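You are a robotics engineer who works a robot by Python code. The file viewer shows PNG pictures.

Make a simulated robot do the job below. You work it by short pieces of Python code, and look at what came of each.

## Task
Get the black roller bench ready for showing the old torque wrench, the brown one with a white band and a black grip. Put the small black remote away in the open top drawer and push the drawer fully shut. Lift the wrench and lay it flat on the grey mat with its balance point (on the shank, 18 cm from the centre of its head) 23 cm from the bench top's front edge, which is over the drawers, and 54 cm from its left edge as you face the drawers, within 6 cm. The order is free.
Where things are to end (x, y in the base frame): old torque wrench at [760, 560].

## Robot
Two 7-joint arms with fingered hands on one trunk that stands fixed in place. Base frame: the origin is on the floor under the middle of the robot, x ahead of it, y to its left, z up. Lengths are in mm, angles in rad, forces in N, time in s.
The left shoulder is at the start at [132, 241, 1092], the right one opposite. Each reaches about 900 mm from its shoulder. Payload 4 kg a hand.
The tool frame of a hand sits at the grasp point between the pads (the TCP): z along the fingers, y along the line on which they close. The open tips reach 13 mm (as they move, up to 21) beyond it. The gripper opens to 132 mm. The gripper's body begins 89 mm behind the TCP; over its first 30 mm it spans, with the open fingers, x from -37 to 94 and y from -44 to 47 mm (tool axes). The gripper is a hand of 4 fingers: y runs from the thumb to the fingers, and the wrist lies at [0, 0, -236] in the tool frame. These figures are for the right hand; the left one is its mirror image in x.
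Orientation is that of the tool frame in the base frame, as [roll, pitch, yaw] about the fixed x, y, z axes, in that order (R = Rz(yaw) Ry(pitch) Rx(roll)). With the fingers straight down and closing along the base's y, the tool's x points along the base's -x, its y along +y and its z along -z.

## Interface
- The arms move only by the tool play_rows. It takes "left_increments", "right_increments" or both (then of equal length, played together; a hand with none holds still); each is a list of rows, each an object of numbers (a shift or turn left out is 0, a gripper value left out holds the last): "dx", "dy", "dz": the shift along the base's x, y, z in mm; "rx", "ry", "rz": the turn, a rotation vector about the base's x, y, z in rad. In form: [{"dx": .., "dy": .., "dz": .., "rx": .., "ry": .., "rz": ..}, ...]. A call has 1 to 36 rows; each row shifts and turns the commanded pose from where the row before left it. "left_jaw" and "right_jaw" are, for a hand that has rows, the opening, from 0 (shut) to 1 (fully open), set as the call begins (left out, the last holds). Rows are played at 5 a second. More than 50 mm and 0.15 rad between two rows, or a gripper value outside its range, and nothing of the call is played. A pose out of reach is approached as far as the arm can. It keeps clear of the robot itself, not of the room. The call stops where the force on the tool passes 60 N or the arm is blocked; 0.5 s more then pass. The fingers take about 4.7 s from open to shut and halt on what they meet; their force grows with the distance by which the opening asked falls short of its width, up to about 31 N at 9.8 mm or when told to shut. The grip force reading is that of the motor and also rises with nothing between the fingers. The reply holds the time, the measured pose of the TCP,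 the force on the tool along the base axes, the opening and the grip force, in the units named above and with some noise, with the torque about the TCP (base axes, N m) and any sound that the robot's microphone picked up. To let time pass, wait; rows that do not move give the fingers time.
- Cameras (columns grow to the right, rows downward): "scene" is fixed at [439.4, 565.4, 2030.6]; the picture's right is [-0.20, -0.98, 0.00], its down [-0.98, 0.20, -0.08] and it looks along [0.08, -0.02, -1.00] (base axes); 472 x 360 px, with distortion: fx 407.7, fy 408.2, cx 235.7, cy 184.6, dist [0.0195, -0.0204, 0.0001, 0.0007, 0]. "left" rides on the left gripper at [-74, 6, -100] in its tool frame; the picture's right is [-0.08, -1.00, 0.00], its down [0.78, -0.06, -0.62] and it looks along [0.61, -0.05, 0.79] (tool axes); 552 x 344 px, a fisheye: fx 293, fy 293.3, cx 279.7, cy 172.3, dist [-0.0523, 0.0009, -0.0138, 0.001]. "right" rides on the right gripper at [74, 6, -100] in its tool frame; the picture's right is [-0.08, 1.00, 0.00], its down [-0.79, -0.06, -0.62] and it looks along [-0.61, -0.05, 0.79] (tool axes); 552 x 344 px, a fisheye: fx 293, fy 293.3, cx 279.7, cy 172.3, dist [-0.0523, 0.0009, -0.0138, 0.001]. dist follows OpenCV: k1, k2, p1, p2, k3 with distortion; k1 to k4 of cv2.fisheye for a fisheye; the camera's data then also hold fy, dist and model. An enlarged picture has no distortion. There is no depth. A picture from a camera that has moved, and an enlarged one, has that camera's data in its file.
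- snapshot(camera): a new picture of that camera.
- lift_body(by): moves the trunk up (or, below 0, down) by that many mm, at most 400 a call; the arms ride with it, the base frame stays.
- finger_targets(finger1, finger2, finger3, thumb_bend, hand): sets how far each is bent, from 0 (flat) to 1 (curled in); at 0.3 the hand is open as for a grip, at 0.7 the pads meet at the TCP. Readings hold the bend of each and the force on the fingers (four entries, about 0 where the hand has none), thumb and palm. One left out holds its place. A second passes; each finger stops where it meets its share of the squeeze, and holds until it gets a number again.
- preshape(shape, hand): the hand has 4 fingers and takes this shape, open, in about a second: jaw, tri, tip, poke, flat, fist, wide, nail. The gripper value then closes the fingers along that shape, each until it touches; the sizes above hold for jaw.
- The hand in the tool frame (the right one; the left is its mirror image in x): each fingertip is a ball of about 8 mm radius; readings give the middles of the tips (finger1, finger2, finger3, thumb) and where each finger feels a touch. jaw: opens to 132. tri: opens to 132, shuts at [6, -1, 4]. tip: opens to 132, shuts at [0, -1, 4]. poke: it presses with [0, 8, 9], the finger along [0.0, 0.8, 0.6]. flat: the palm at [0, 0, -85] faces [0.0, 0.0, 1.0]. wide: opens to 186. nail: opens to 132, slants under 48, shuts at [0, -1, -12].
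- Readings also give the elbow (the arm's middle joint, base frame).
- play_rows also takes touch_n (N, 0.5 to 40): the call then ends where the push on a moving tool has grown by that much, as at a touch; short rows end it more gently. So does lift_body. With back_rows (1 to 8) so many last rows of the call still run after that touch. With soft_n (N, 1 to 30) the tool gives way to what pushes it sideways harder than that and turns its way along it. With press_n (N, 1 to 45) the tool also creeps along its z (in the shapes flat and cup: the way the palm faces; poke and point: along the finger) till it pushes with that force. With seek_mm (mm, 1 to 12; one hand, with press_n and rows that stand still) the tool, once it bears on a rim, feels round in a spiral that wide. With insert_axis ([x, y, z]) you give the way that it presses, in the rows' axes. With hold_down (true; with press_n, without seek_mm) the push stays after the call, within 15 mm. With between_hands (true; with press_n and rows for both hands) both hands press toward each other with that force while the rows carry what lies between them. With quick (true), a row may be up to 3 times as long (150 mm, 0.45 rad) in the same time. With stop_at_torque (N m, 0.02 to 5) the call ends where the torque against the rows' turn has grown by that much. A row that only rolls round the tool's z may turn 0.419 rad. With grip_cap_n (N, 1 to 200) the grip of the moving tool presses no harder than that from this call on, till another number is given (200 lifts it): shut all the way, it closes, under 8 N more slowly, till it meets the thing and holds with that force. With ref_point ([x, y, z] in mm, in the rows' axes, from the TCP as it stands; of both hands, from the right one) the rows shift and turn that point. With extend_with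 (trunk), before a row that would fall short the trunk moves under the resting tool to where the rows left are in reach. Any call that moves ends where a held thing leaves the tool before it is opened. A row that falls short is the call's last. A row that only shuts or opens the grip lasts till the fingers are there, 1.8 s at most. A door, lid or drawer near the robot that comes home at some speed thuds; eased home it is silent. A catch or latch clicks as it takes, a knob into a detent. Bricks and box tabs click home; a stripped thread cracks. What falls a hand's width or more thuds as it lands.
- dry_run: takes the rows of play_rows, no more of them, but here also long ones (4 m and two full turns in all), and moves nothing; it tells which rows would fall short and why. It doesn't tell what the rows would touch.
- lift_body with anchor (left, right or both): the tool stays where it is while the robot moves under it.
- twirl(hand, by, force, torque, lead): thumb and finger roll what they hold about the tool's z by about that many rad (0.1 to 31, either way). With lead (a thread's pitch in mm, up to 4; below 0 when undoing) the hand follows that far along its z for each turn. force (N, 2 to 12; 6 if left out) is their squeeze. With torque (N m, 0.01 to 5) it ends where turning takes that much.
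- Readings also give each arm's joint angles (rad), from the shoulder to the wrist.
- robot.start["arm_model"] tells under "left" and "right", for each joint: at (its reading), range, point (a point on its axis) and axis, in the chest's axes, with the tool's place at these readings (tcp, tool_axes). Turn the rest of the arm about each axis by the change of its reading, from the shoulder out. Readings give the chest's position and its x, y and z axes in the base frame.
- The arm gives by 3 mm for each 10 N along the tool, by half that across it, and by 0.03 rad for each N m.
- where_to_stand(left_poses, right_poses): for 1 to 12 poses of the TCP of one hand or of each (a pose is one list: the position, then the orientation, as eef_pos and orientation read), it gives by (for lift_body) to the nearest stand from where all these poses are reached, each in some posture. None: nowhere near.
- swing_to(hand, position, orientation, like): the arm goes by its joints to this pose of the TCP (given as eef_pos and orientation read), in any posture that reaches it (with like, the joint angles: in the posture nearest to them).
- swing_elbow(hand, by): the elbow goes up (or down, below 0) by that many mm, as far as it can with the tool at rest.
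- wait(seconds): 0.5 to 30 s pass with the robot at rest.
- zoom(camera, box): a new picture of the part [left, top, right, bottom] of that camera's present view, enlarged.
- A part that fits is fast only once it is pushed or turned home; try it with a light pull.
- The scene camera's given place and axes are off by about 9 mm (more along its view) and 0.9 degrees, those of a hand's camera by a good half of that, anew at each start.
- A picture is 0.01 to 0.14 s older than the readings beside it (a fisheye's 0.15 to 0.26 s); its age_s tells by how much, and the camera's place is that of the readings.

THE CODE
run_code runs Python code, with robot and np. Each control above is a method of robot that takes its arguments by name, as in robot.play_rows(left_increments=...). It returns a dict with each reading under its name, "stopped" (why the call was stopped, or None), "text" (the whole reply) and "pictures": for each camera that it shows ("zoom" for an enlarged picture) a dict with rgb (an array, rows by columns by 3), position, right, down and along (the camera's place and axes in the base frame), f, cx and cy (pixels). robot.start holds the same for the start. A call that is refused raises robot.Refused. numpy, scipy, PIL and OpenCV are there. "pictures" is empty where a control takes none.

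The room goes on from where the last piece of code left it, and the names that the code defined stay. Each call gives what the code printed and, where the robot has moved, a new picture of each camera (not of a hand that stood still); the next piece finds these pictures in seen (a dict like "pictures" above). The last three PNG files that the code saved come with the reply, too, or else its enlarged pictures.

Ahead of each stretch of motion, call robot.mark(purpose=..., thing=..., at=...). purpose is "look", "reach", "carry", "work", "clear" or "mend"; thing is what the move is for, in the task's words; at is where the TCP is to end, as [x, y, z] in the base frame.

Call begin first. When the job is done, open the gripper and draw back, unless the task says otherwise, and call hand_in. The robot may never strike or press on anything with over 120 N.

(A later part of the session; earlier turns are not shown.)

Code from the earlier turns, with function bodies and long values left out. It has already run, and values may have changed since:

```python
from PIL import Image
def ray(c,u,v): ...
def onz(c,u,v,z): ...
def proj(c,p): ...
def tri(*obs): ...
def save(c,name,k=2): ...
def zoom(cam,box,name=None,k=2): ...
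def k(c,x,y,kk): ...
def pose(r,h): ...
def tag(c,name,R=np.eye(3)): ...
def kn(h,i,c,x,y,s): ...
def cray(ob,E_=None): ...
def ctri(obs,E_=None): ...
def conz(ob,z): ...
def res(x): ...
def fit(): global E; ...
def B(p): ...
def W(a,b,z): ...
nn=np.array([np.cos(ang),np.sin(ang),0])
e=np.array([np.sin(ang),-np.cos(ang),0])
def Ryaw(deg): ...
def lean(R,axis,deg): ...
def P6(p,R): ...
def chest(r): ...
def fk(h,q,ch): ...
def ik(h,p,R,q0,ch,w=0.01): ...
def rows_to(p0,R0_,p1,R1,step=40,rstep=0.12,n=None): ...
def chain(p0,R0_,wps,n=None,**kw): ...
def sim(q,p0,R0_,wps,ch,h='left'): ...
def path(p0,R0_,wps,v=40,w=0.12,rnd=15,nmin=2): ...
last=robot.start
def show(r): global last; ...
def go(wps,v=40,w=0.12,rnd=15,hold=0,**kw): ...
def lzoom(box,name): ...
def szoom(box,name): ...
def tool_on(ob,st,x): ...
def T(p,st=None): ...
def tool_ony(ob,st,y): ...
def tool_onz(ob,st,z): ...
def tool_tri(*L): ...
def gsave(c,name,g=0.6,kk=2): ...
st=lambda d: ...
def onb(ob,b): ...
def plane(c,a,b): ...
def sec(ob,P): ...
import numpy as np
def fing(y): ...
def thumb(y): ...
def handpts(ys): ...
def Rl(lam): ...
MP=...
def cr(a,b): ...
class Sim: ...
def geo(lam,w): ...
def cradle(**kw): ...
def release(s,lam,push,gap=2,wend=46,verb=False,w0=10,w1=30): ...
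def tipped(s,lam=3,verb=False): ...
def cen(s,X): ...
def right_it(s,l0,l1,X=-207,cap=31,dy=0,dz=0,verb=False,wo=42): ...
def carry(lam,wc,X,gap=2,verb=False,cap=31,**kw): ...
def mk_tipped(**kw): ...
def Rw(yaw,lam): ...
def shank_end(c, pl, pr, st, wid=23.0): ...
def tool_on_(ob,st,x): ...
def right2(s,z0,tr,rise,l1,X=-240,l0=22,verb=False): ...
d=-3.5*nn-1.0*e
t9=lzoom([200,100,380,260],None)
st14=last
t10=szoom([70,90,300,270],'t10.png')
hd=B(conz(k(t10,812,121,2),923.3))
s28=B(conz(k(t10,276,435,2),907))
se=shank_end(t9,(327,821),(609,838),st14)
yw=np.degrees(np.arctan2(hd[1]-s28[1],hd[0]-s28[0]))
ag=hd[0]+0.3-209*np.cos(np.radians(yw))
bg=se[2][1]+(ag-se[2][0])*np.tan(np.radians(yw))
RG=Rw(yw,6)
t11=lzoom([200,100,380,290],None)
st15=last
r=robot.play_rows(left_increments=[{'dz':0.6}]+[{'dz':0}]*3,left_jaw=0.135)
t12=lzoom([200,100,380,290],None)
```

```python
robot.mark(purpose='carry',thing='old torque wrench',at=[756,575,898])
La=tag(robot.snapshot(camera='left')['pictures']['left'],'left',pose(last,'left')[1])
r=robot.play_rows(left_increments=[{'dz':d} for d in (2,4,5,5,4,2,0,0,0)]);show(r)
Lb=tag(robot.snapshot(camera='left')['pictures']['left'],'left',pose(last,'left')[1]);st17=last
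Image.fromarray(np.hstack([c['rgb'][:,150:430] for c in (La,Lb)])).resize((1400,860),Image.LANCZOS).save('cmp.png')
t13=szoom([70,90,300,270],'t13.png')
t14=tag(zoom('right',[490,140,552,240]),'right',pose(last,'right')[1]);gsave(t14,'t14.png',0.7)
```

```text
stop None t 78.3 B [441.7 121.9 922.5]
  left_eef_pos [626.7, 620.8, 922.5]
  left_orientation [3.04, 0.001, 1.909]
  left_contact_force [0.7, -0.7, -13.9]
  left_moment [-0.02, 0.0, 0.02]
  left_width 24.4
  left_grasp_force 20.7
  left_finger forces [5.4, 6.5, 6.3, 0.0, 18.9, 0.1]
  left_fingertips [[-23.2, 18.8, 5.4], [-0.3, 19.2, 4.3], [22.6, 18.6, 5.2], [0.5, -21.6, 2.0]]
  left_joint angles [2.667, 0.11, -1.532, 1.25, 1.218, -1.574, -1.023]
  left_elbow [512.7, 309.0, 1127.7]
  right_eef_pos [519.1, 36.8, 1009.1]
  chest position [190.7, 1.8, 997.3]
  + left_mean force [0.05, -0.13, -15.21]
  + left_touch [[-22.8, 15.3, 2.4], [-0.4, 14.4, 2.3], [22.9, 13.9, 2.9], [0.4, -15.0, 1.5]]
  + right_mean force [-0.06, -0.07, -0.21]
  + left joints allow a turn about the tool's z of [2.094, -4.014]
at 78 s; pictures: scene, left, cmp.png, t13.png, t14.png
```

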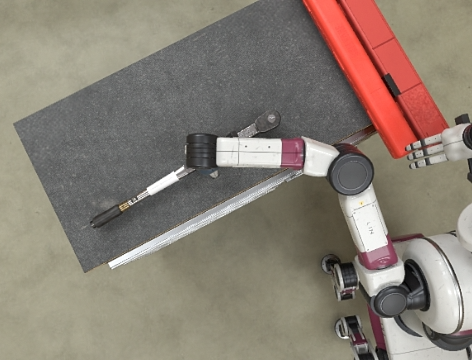

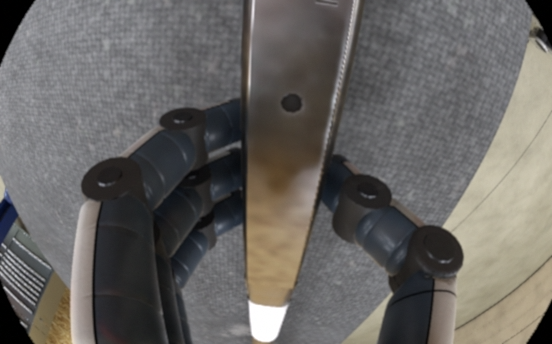

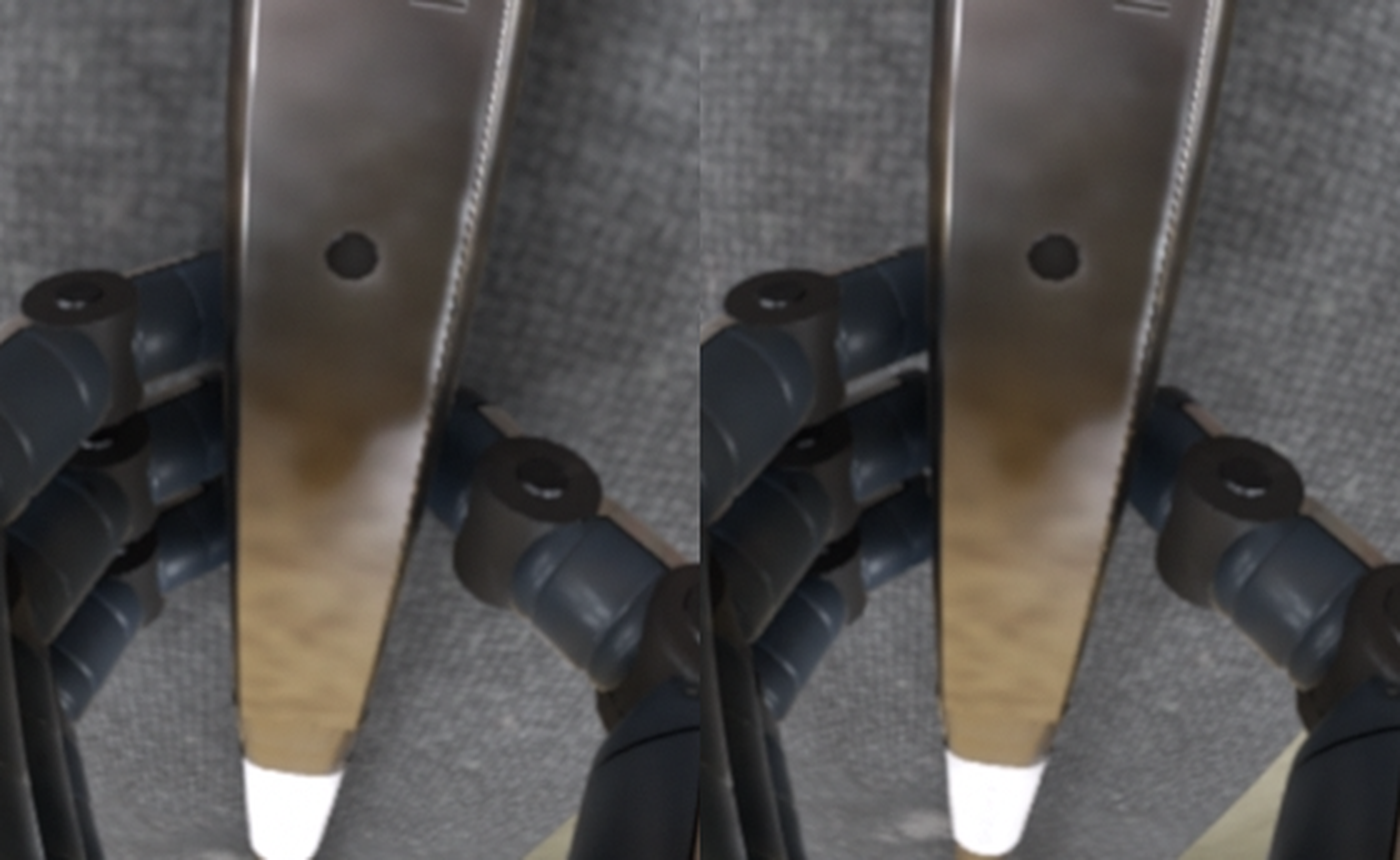

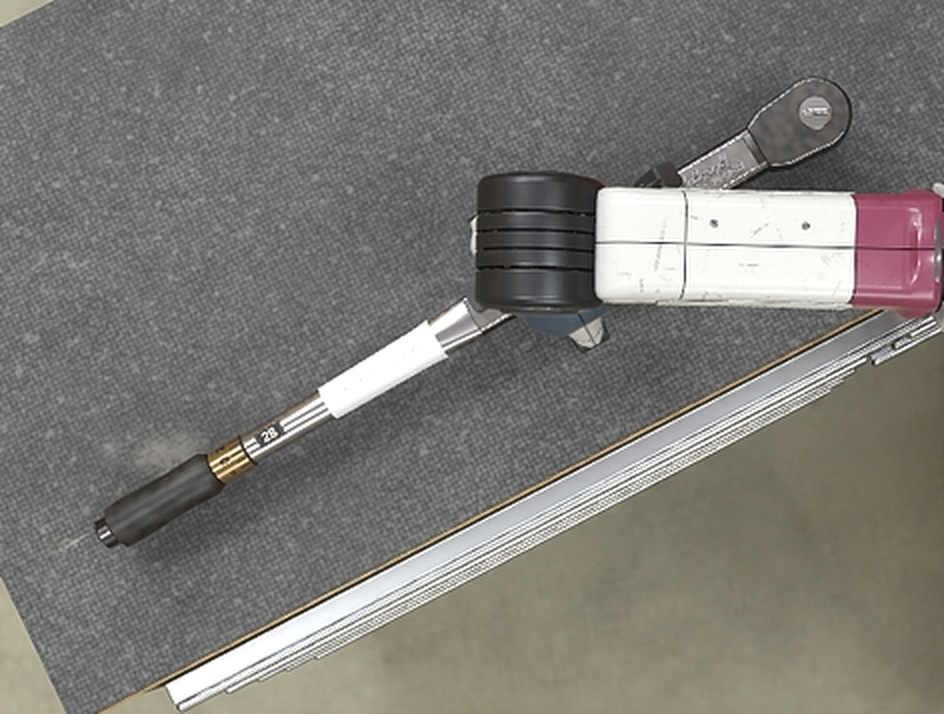

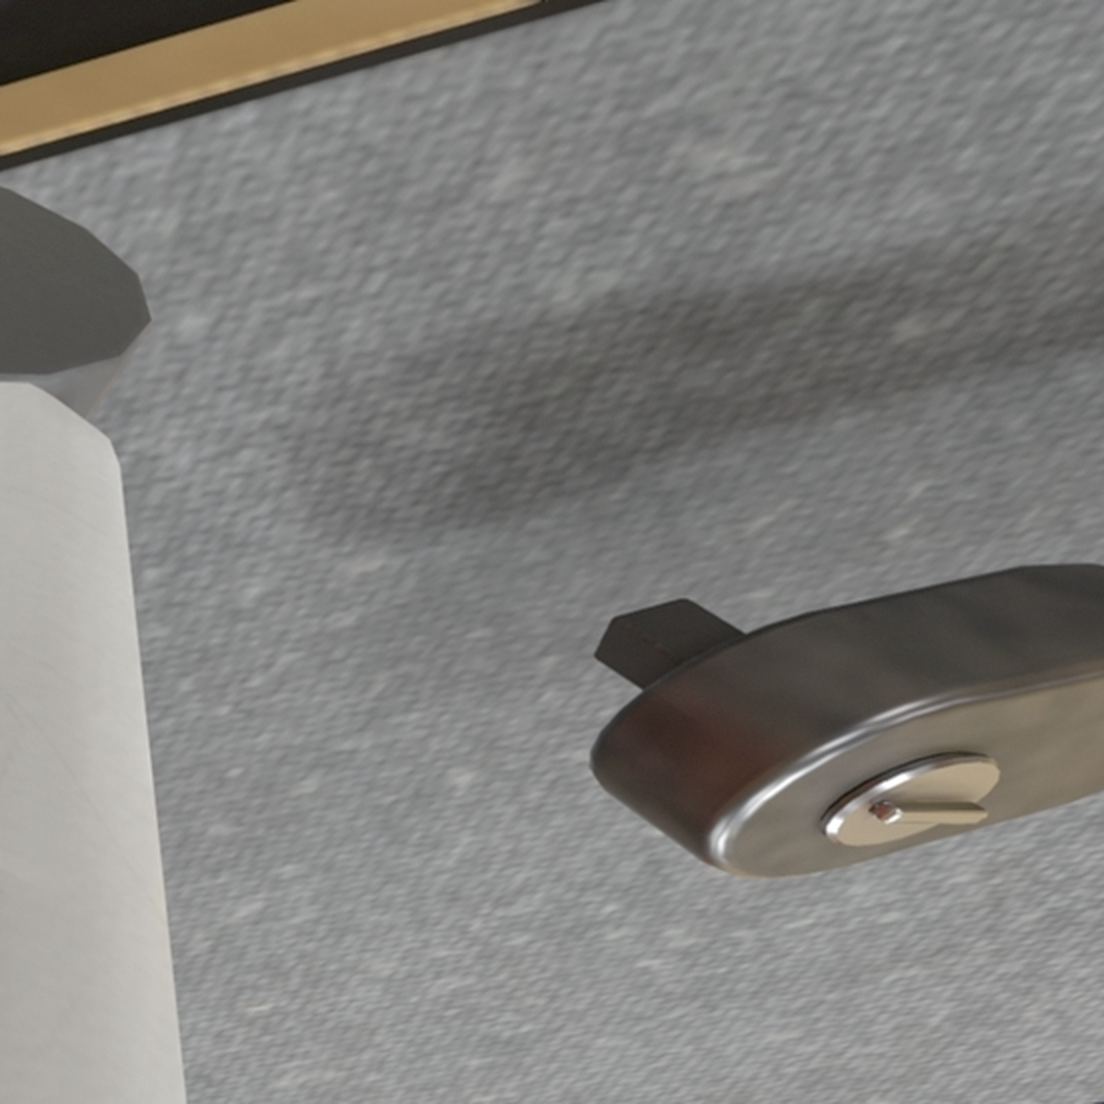

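```python
p,R=pose(last,'left');RT=Rw(0,6)
wps=[(W(446,127,958),RG),(W(522,228,955),Rw(0.3,6)),(W(526,233,912),RT)]
rows=path(p,R,wps,v=16,w=0.05,rnd=10)
d=robot.dry_run(left_increments=rows)['text'];print(len(rows),d)
if d.startswith('every row'):
    robot.mark(purpose='carry',thing='old torque wrench',at=[float(x) for x in W(526,233,898).round()])
    r=robot.play_rows(left_increments=rows);show(r)
    Lc=tag(robot.snapshot(camera='left')['pictures']['left'],'left',pose(last,'left')[1]);st18=last
    Image.fromarray(np.hstack([c['rgb'][:,150:430] for c in (Lb,Lc)])).resize((1400,860),Image.LANCZOS).save('cmp.png')
    t15=lzoom([200,100,380,290],None);gsave(t15,'t15.png',0.7)
```

```text
15 every row is in reach
left fingertips at the last pose, as now bent (base frame): [[782.0, 554.0, 908.0], [776.0, 576.0, 908.0], [770.0, 599.0, 908.0], [737.0, 565.0, 906.0]]
stop None t 81.9 B [525.9 232.7 909.6]
  left_eef_pos [756.5, 570.7, 909.6]
  left_orientation [3.036, 0.0, 1.851]
  left_contact_force [-0.4, 0.2, -15.9]
  left_moment [-0.04, 0.0, 0.04]
  left_width 24.3
  left_grasp_force 20.9
  left_finger forces [5.3, 6.6, 5.5, 0.0, 18.4, 0.0]
  left_fingertips [[-23.2, 18.8, 5.4], [-0.3, 19.2, 4.3], [22.6, 18.6, 5.2], [0.5, -21.6, 2.0]]
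  left_joint angles [2.552, 0.183, -1.506, 0.723, 1.33, -1.639, -0.634]
  left_elbow [517.4, 333.3, 1087.8]
  right_eef_pos [519.2, 36.6, 1009.0]
  chest position [190.8, 1.7, 997.2]
  + left_touch [[-23.3, 14.3, 2.3], [0.0, 13.8, 3.2], [22.9, 14.4, 3.6], [0.4, -14.6, 1.6]]
  + left joints allow a turn about the tool's z of [2.443, -3.665]
at 82 s; pictures: scene, left, cmp.png, t15.png
```

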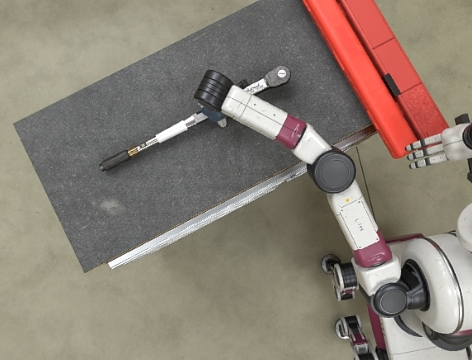

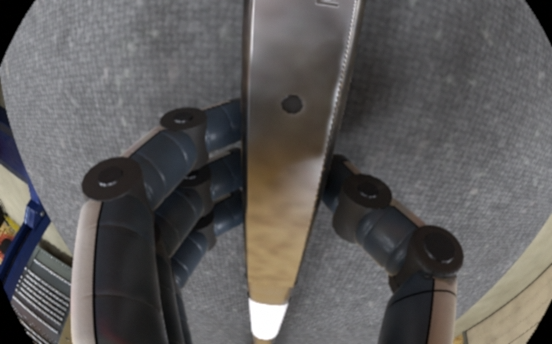

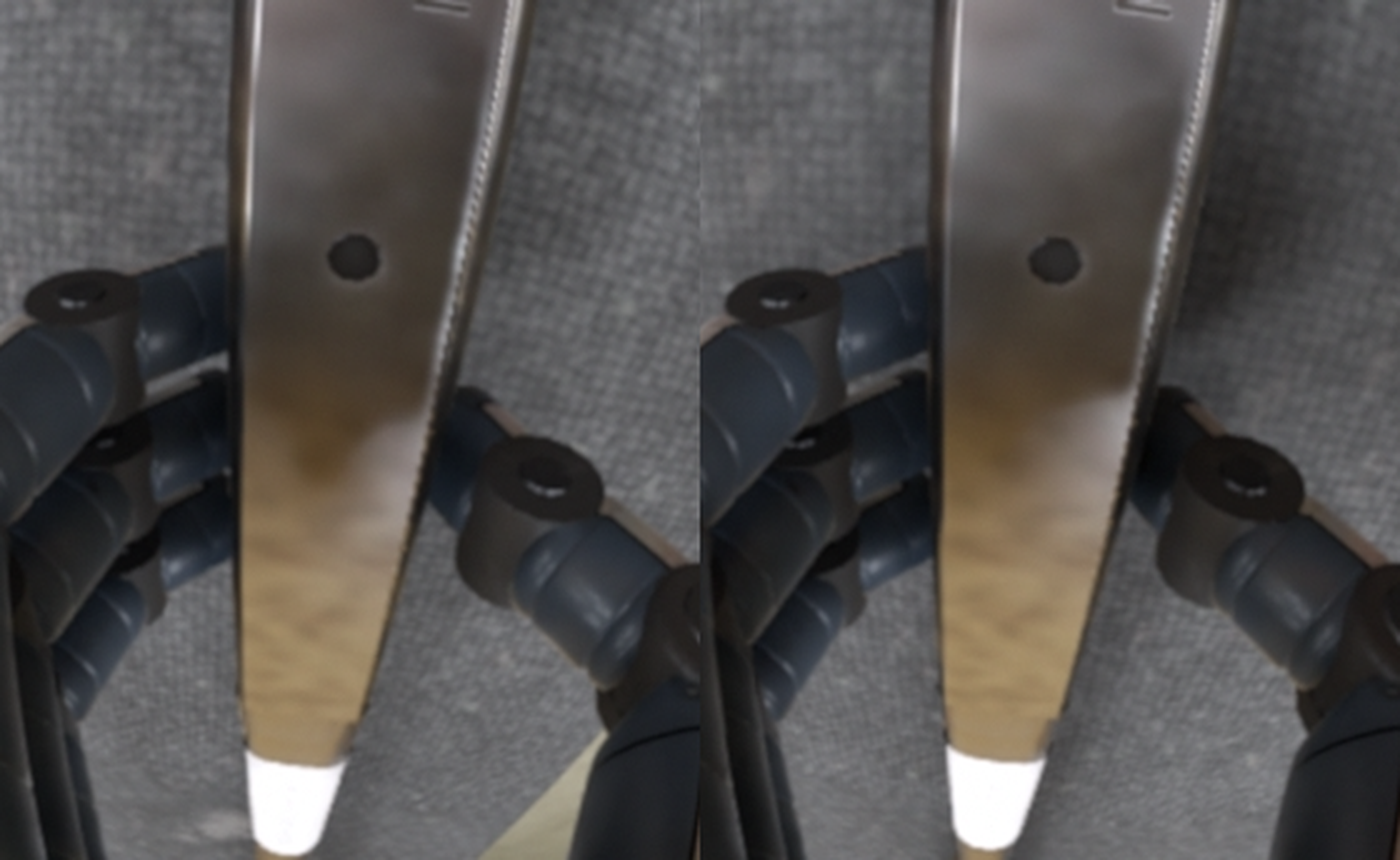

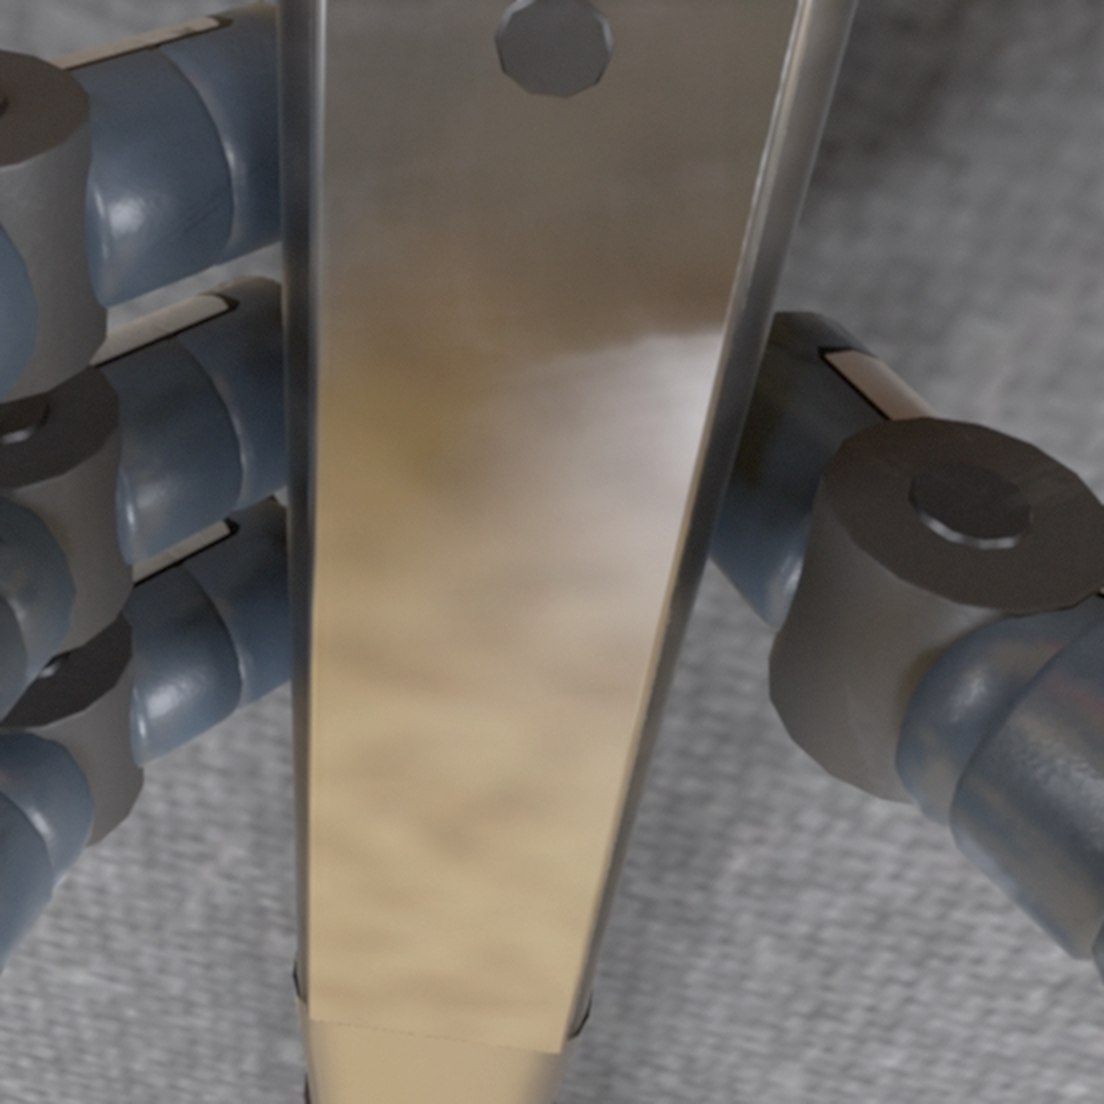

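```python
print(shank_end(t15,(318,1020),(558,1053),st18))
r=robot.play_rows(left_increments=[{'dz':-2.5}]*3+[{'dz':-1.5}]*9,touch_n=11);show(r)
```

```text
(array([63.5, -1.3, -3. ]), np.float64(-5.5), array([462.4, 231.2, 912.4]))
stop stopped in row 11 (left hand): the force on the tool changed by as much as was asked; the commanded pose now lies on the row's line, as far along as the tool got t 84.6 B [526.1 232.4 897.4]
  left_eef_pos [756.3, 570.4, 897.4]
  left_orientation [3.036, -0.004, 1.852]
  left_contact_force [0.9, 0.6, -10.5]
  left_moment [0.03, 0.05, 0.04]
  left_width 24.9
  left_grasp_force 21.1
  left_finger forces [6.8, 6.1, 5.3, 0.0, 17.8, 0.0]
  left_fingertips [[-23.0, 19.0, 4.3], [-0.3, 19.2, 4.3], [22.6, 18.6, 5.2], [-0.5, -20.3, 2.6]]
  left_joint angles [2.539, 0.166, -1.489, 0.761, 1.325, -1.614, -0.649]
  left_elbow [523.2, 328.7, 1084.9]
  right_eef_pos [519.8, 36.4, 1007.5]
  chest position [190.7, 1.5, 997.2]
  + left_touch [[-22.8, 15.1, 1.9], [0.1, 14.0, 1.5], [23.0, 14.6, 2.6], [0.0, -13.3, 0.4]]
  + left joints allow a turn about the tool's z of [2.443, -3.665]
  + stopped in row 11 (left hand) the force on the tool changed by as much as was asked; the commanded pose now lies on the row's line, as far along as the tool got
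at 85 s; pictures: scene, left
```

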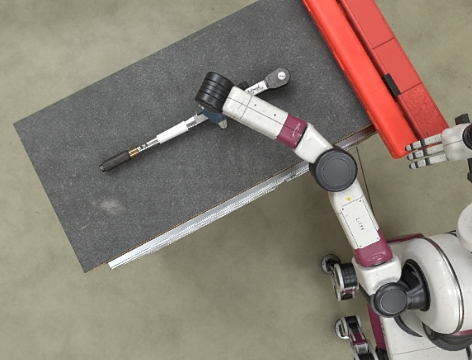

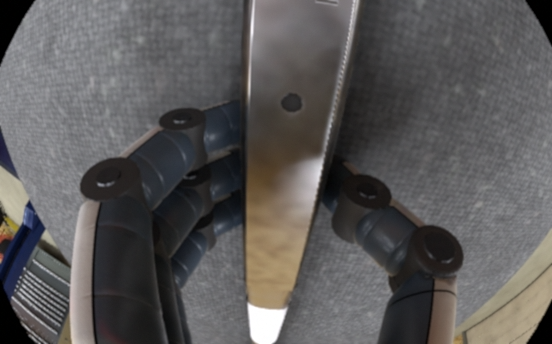

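```python
robot.mark(purpose='clear',thing='old torque wrench',at=[float(x) for x in W(526,60,1010).round()])
r=robot.play_rows(left_increments=[{'dz':0}],left_jaw=0.37);show(r)
p,R=pose(last,'left')
wps=[(W(526,231,958),RT),(W(526,60,1010),RT)]
rows=path(p,R,wps,v=28,w=0.05,rnd=9)
d=robot.dry_run(left_increments=rows)['text'];print(len(rows),d)
if d.startswith('every row') and max(r['left_finger forces'][:3])<1 and r['left_width']>45:
    r=robot.play_rows(left_increments=rows);show(r)
f1=szoom([80,40,320,223],'f1.png')
f2=tag(zoom('right',[440,170,552,290]),'right',pose(last,'right')[1]);gsave(f2,'f2.png',0.7)
f3=szoom([85,240,135,280],None);gsave(f3,'f3.png')
```

```text
stop None t 86.8 B [526.2 232.6 897.6]
  left_eef_pos [756.5, 570.3, 897.6]
  left_orientation [3.035, -0.004, 1.85]
  left_contact_force [-0.3, -1.1, 0.7]
  left_moment [0.01, 0.01, -0.02]
  left_width 49.1
  left_grasp_force 0.1
  left_finger forces [0.1, 0.0, 0.1, 0.0, 0.3, 0.0]
  left_fingertips [[-23.5, 33.0, 5.0], [-0.2, 32.9, 4.4], [23.1, 32.0, 5.3], [-0.6, -34.3, 3.1]]
  left_joint angles [2.538, 0.171, -1.485, 0.75, 1.323, -1.613, -0.646]
  left_elbow [522.5, 332.6, 1082.7]
  right_eef_pos [519.5, 34.2, 1009.2]
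  chest position [188.1, 0.3, 997.0]
  + left_mean force [0.28, 0.31, -2.42]
  + left_touch [None, None, None, [-4.3, -38.7, 14.0]]
  + right_mean force [0.01, 0.02, -0.05]
  + left joints allow a turn about the tool's z of [2.443, -3.665]
11 every row is in reach
left fingertips at the last pose, as now bent (base frame): [[630.0, 511.0, 1008.0], [623.0, 533.0, 1008.0], [616.0, 555.0, 1008.0], [559.0, 514.0, 1003.0]]
stop None t 89.5 B [ 525.2   60.6 1010.3]
  left_eef_pos [591.0, 523.6, 1010.3]
  left_orientation [3.037, 0.003, 1.849]
  left_contact_force [0.4, 0.1, 0.3]
  left_moment [0.0, 0.0, 0.0]
  left_width 49.4
  left_grasp_force 0.1
  left_finger forces [0.0, 0.0, 0.1, 0.1, 0.0, 0.0]
  left_fingertips [[-23.5, 33.0, 5.0], [-0.2, 32.9, 4.4], [23.1, 32.0, 5.3], [-0.6, -34.3, 3.1]]
  left_joint angles [2.779, -0.159, -1.662, 1.501, 1.127, -1.724, -1.124]
  left_elbow [495.0, 217.2, 1167.5]
  right_eef_pos [519.4, 34.2, 1009.3]
  chest position [188.5, -1.3, 996.9]
  + left joints allow a turn about the tool's z of [1.92, -4.189]
at 89 s; pictures: scene, left, f1.png, f2.png, f3.png
```

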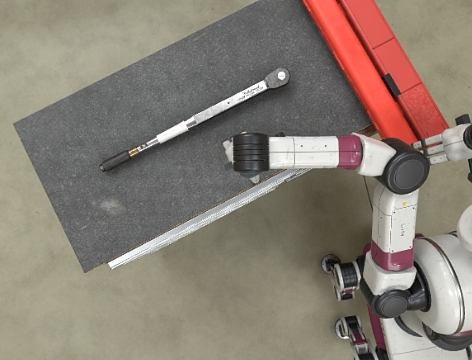

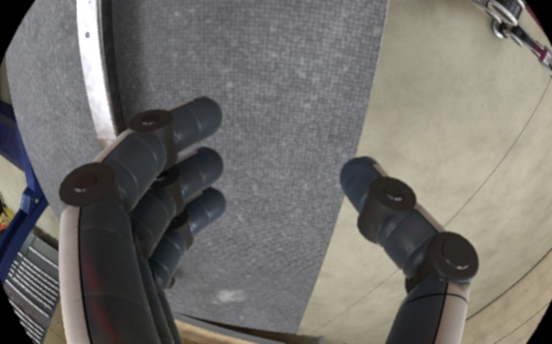

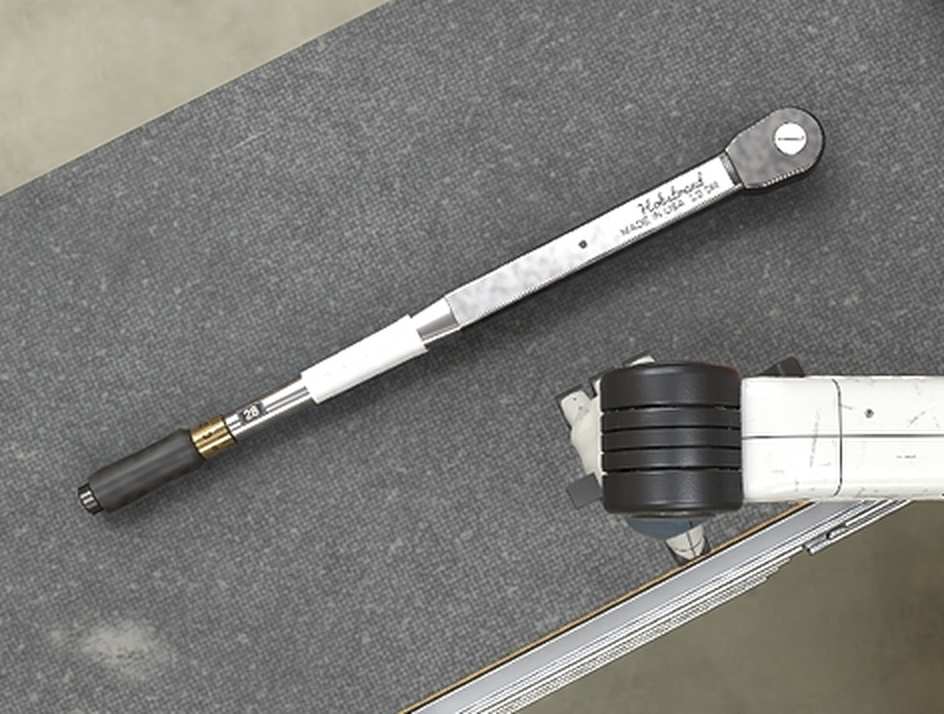

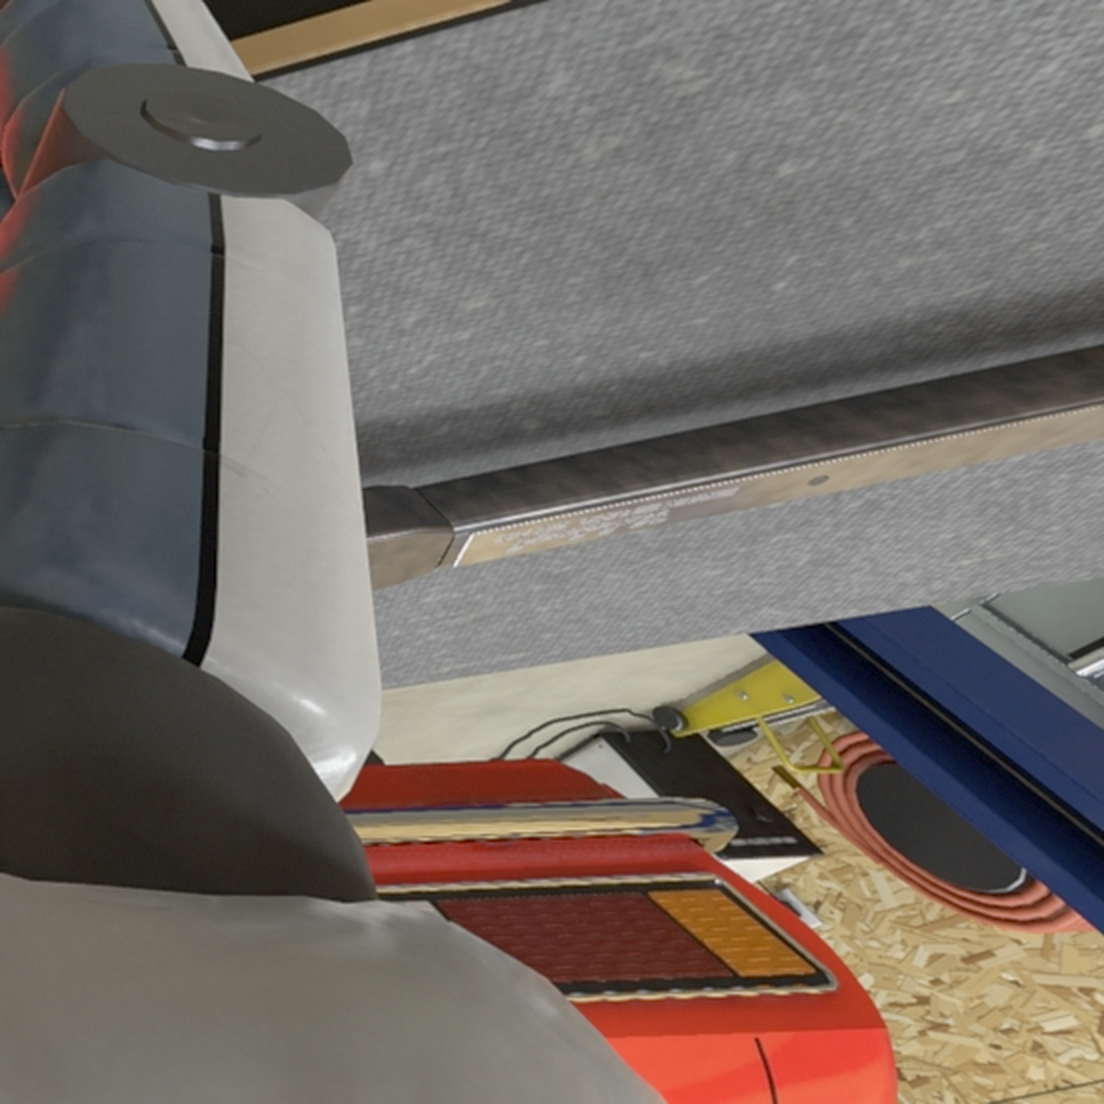

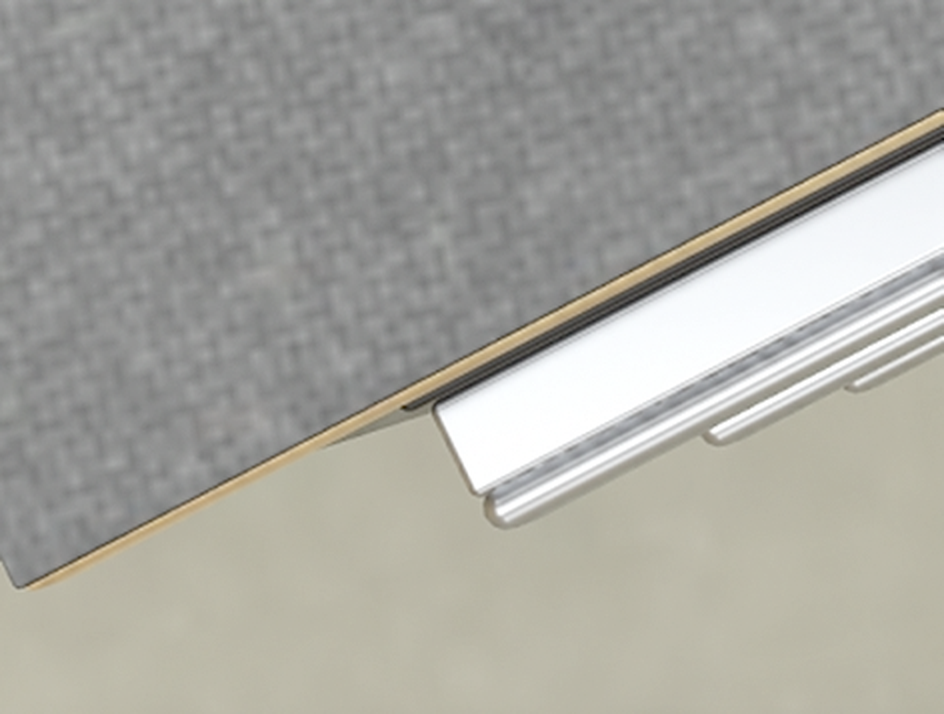

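```python
h=conz(k(f1,790,138,2),923.3);s_=conz(k(f1,251,413,2),907);u=(s_-h)/np.linalg.norm(s_-h)
print('hole',B(ctri([k(f1,583,244,2),k(f2,818,481,2)])[0]))
for dd in (180,207):
    q=h+u*dd;print(dd,q.round(),B(q),np.linalg.norm(q[:2]-[760,560]).round())
```

```text
hole [569.3 235.5 918.6]
180 [768. 544. 916.] [554.4 235.9 916.5] 18.0
207 [760. 570. 915.] [527.5 236.1 915.5] 10.0
at 89 s; pictures: none, as the robot has not moved
```

Request:
hand_in()

```text
Handed in.
```

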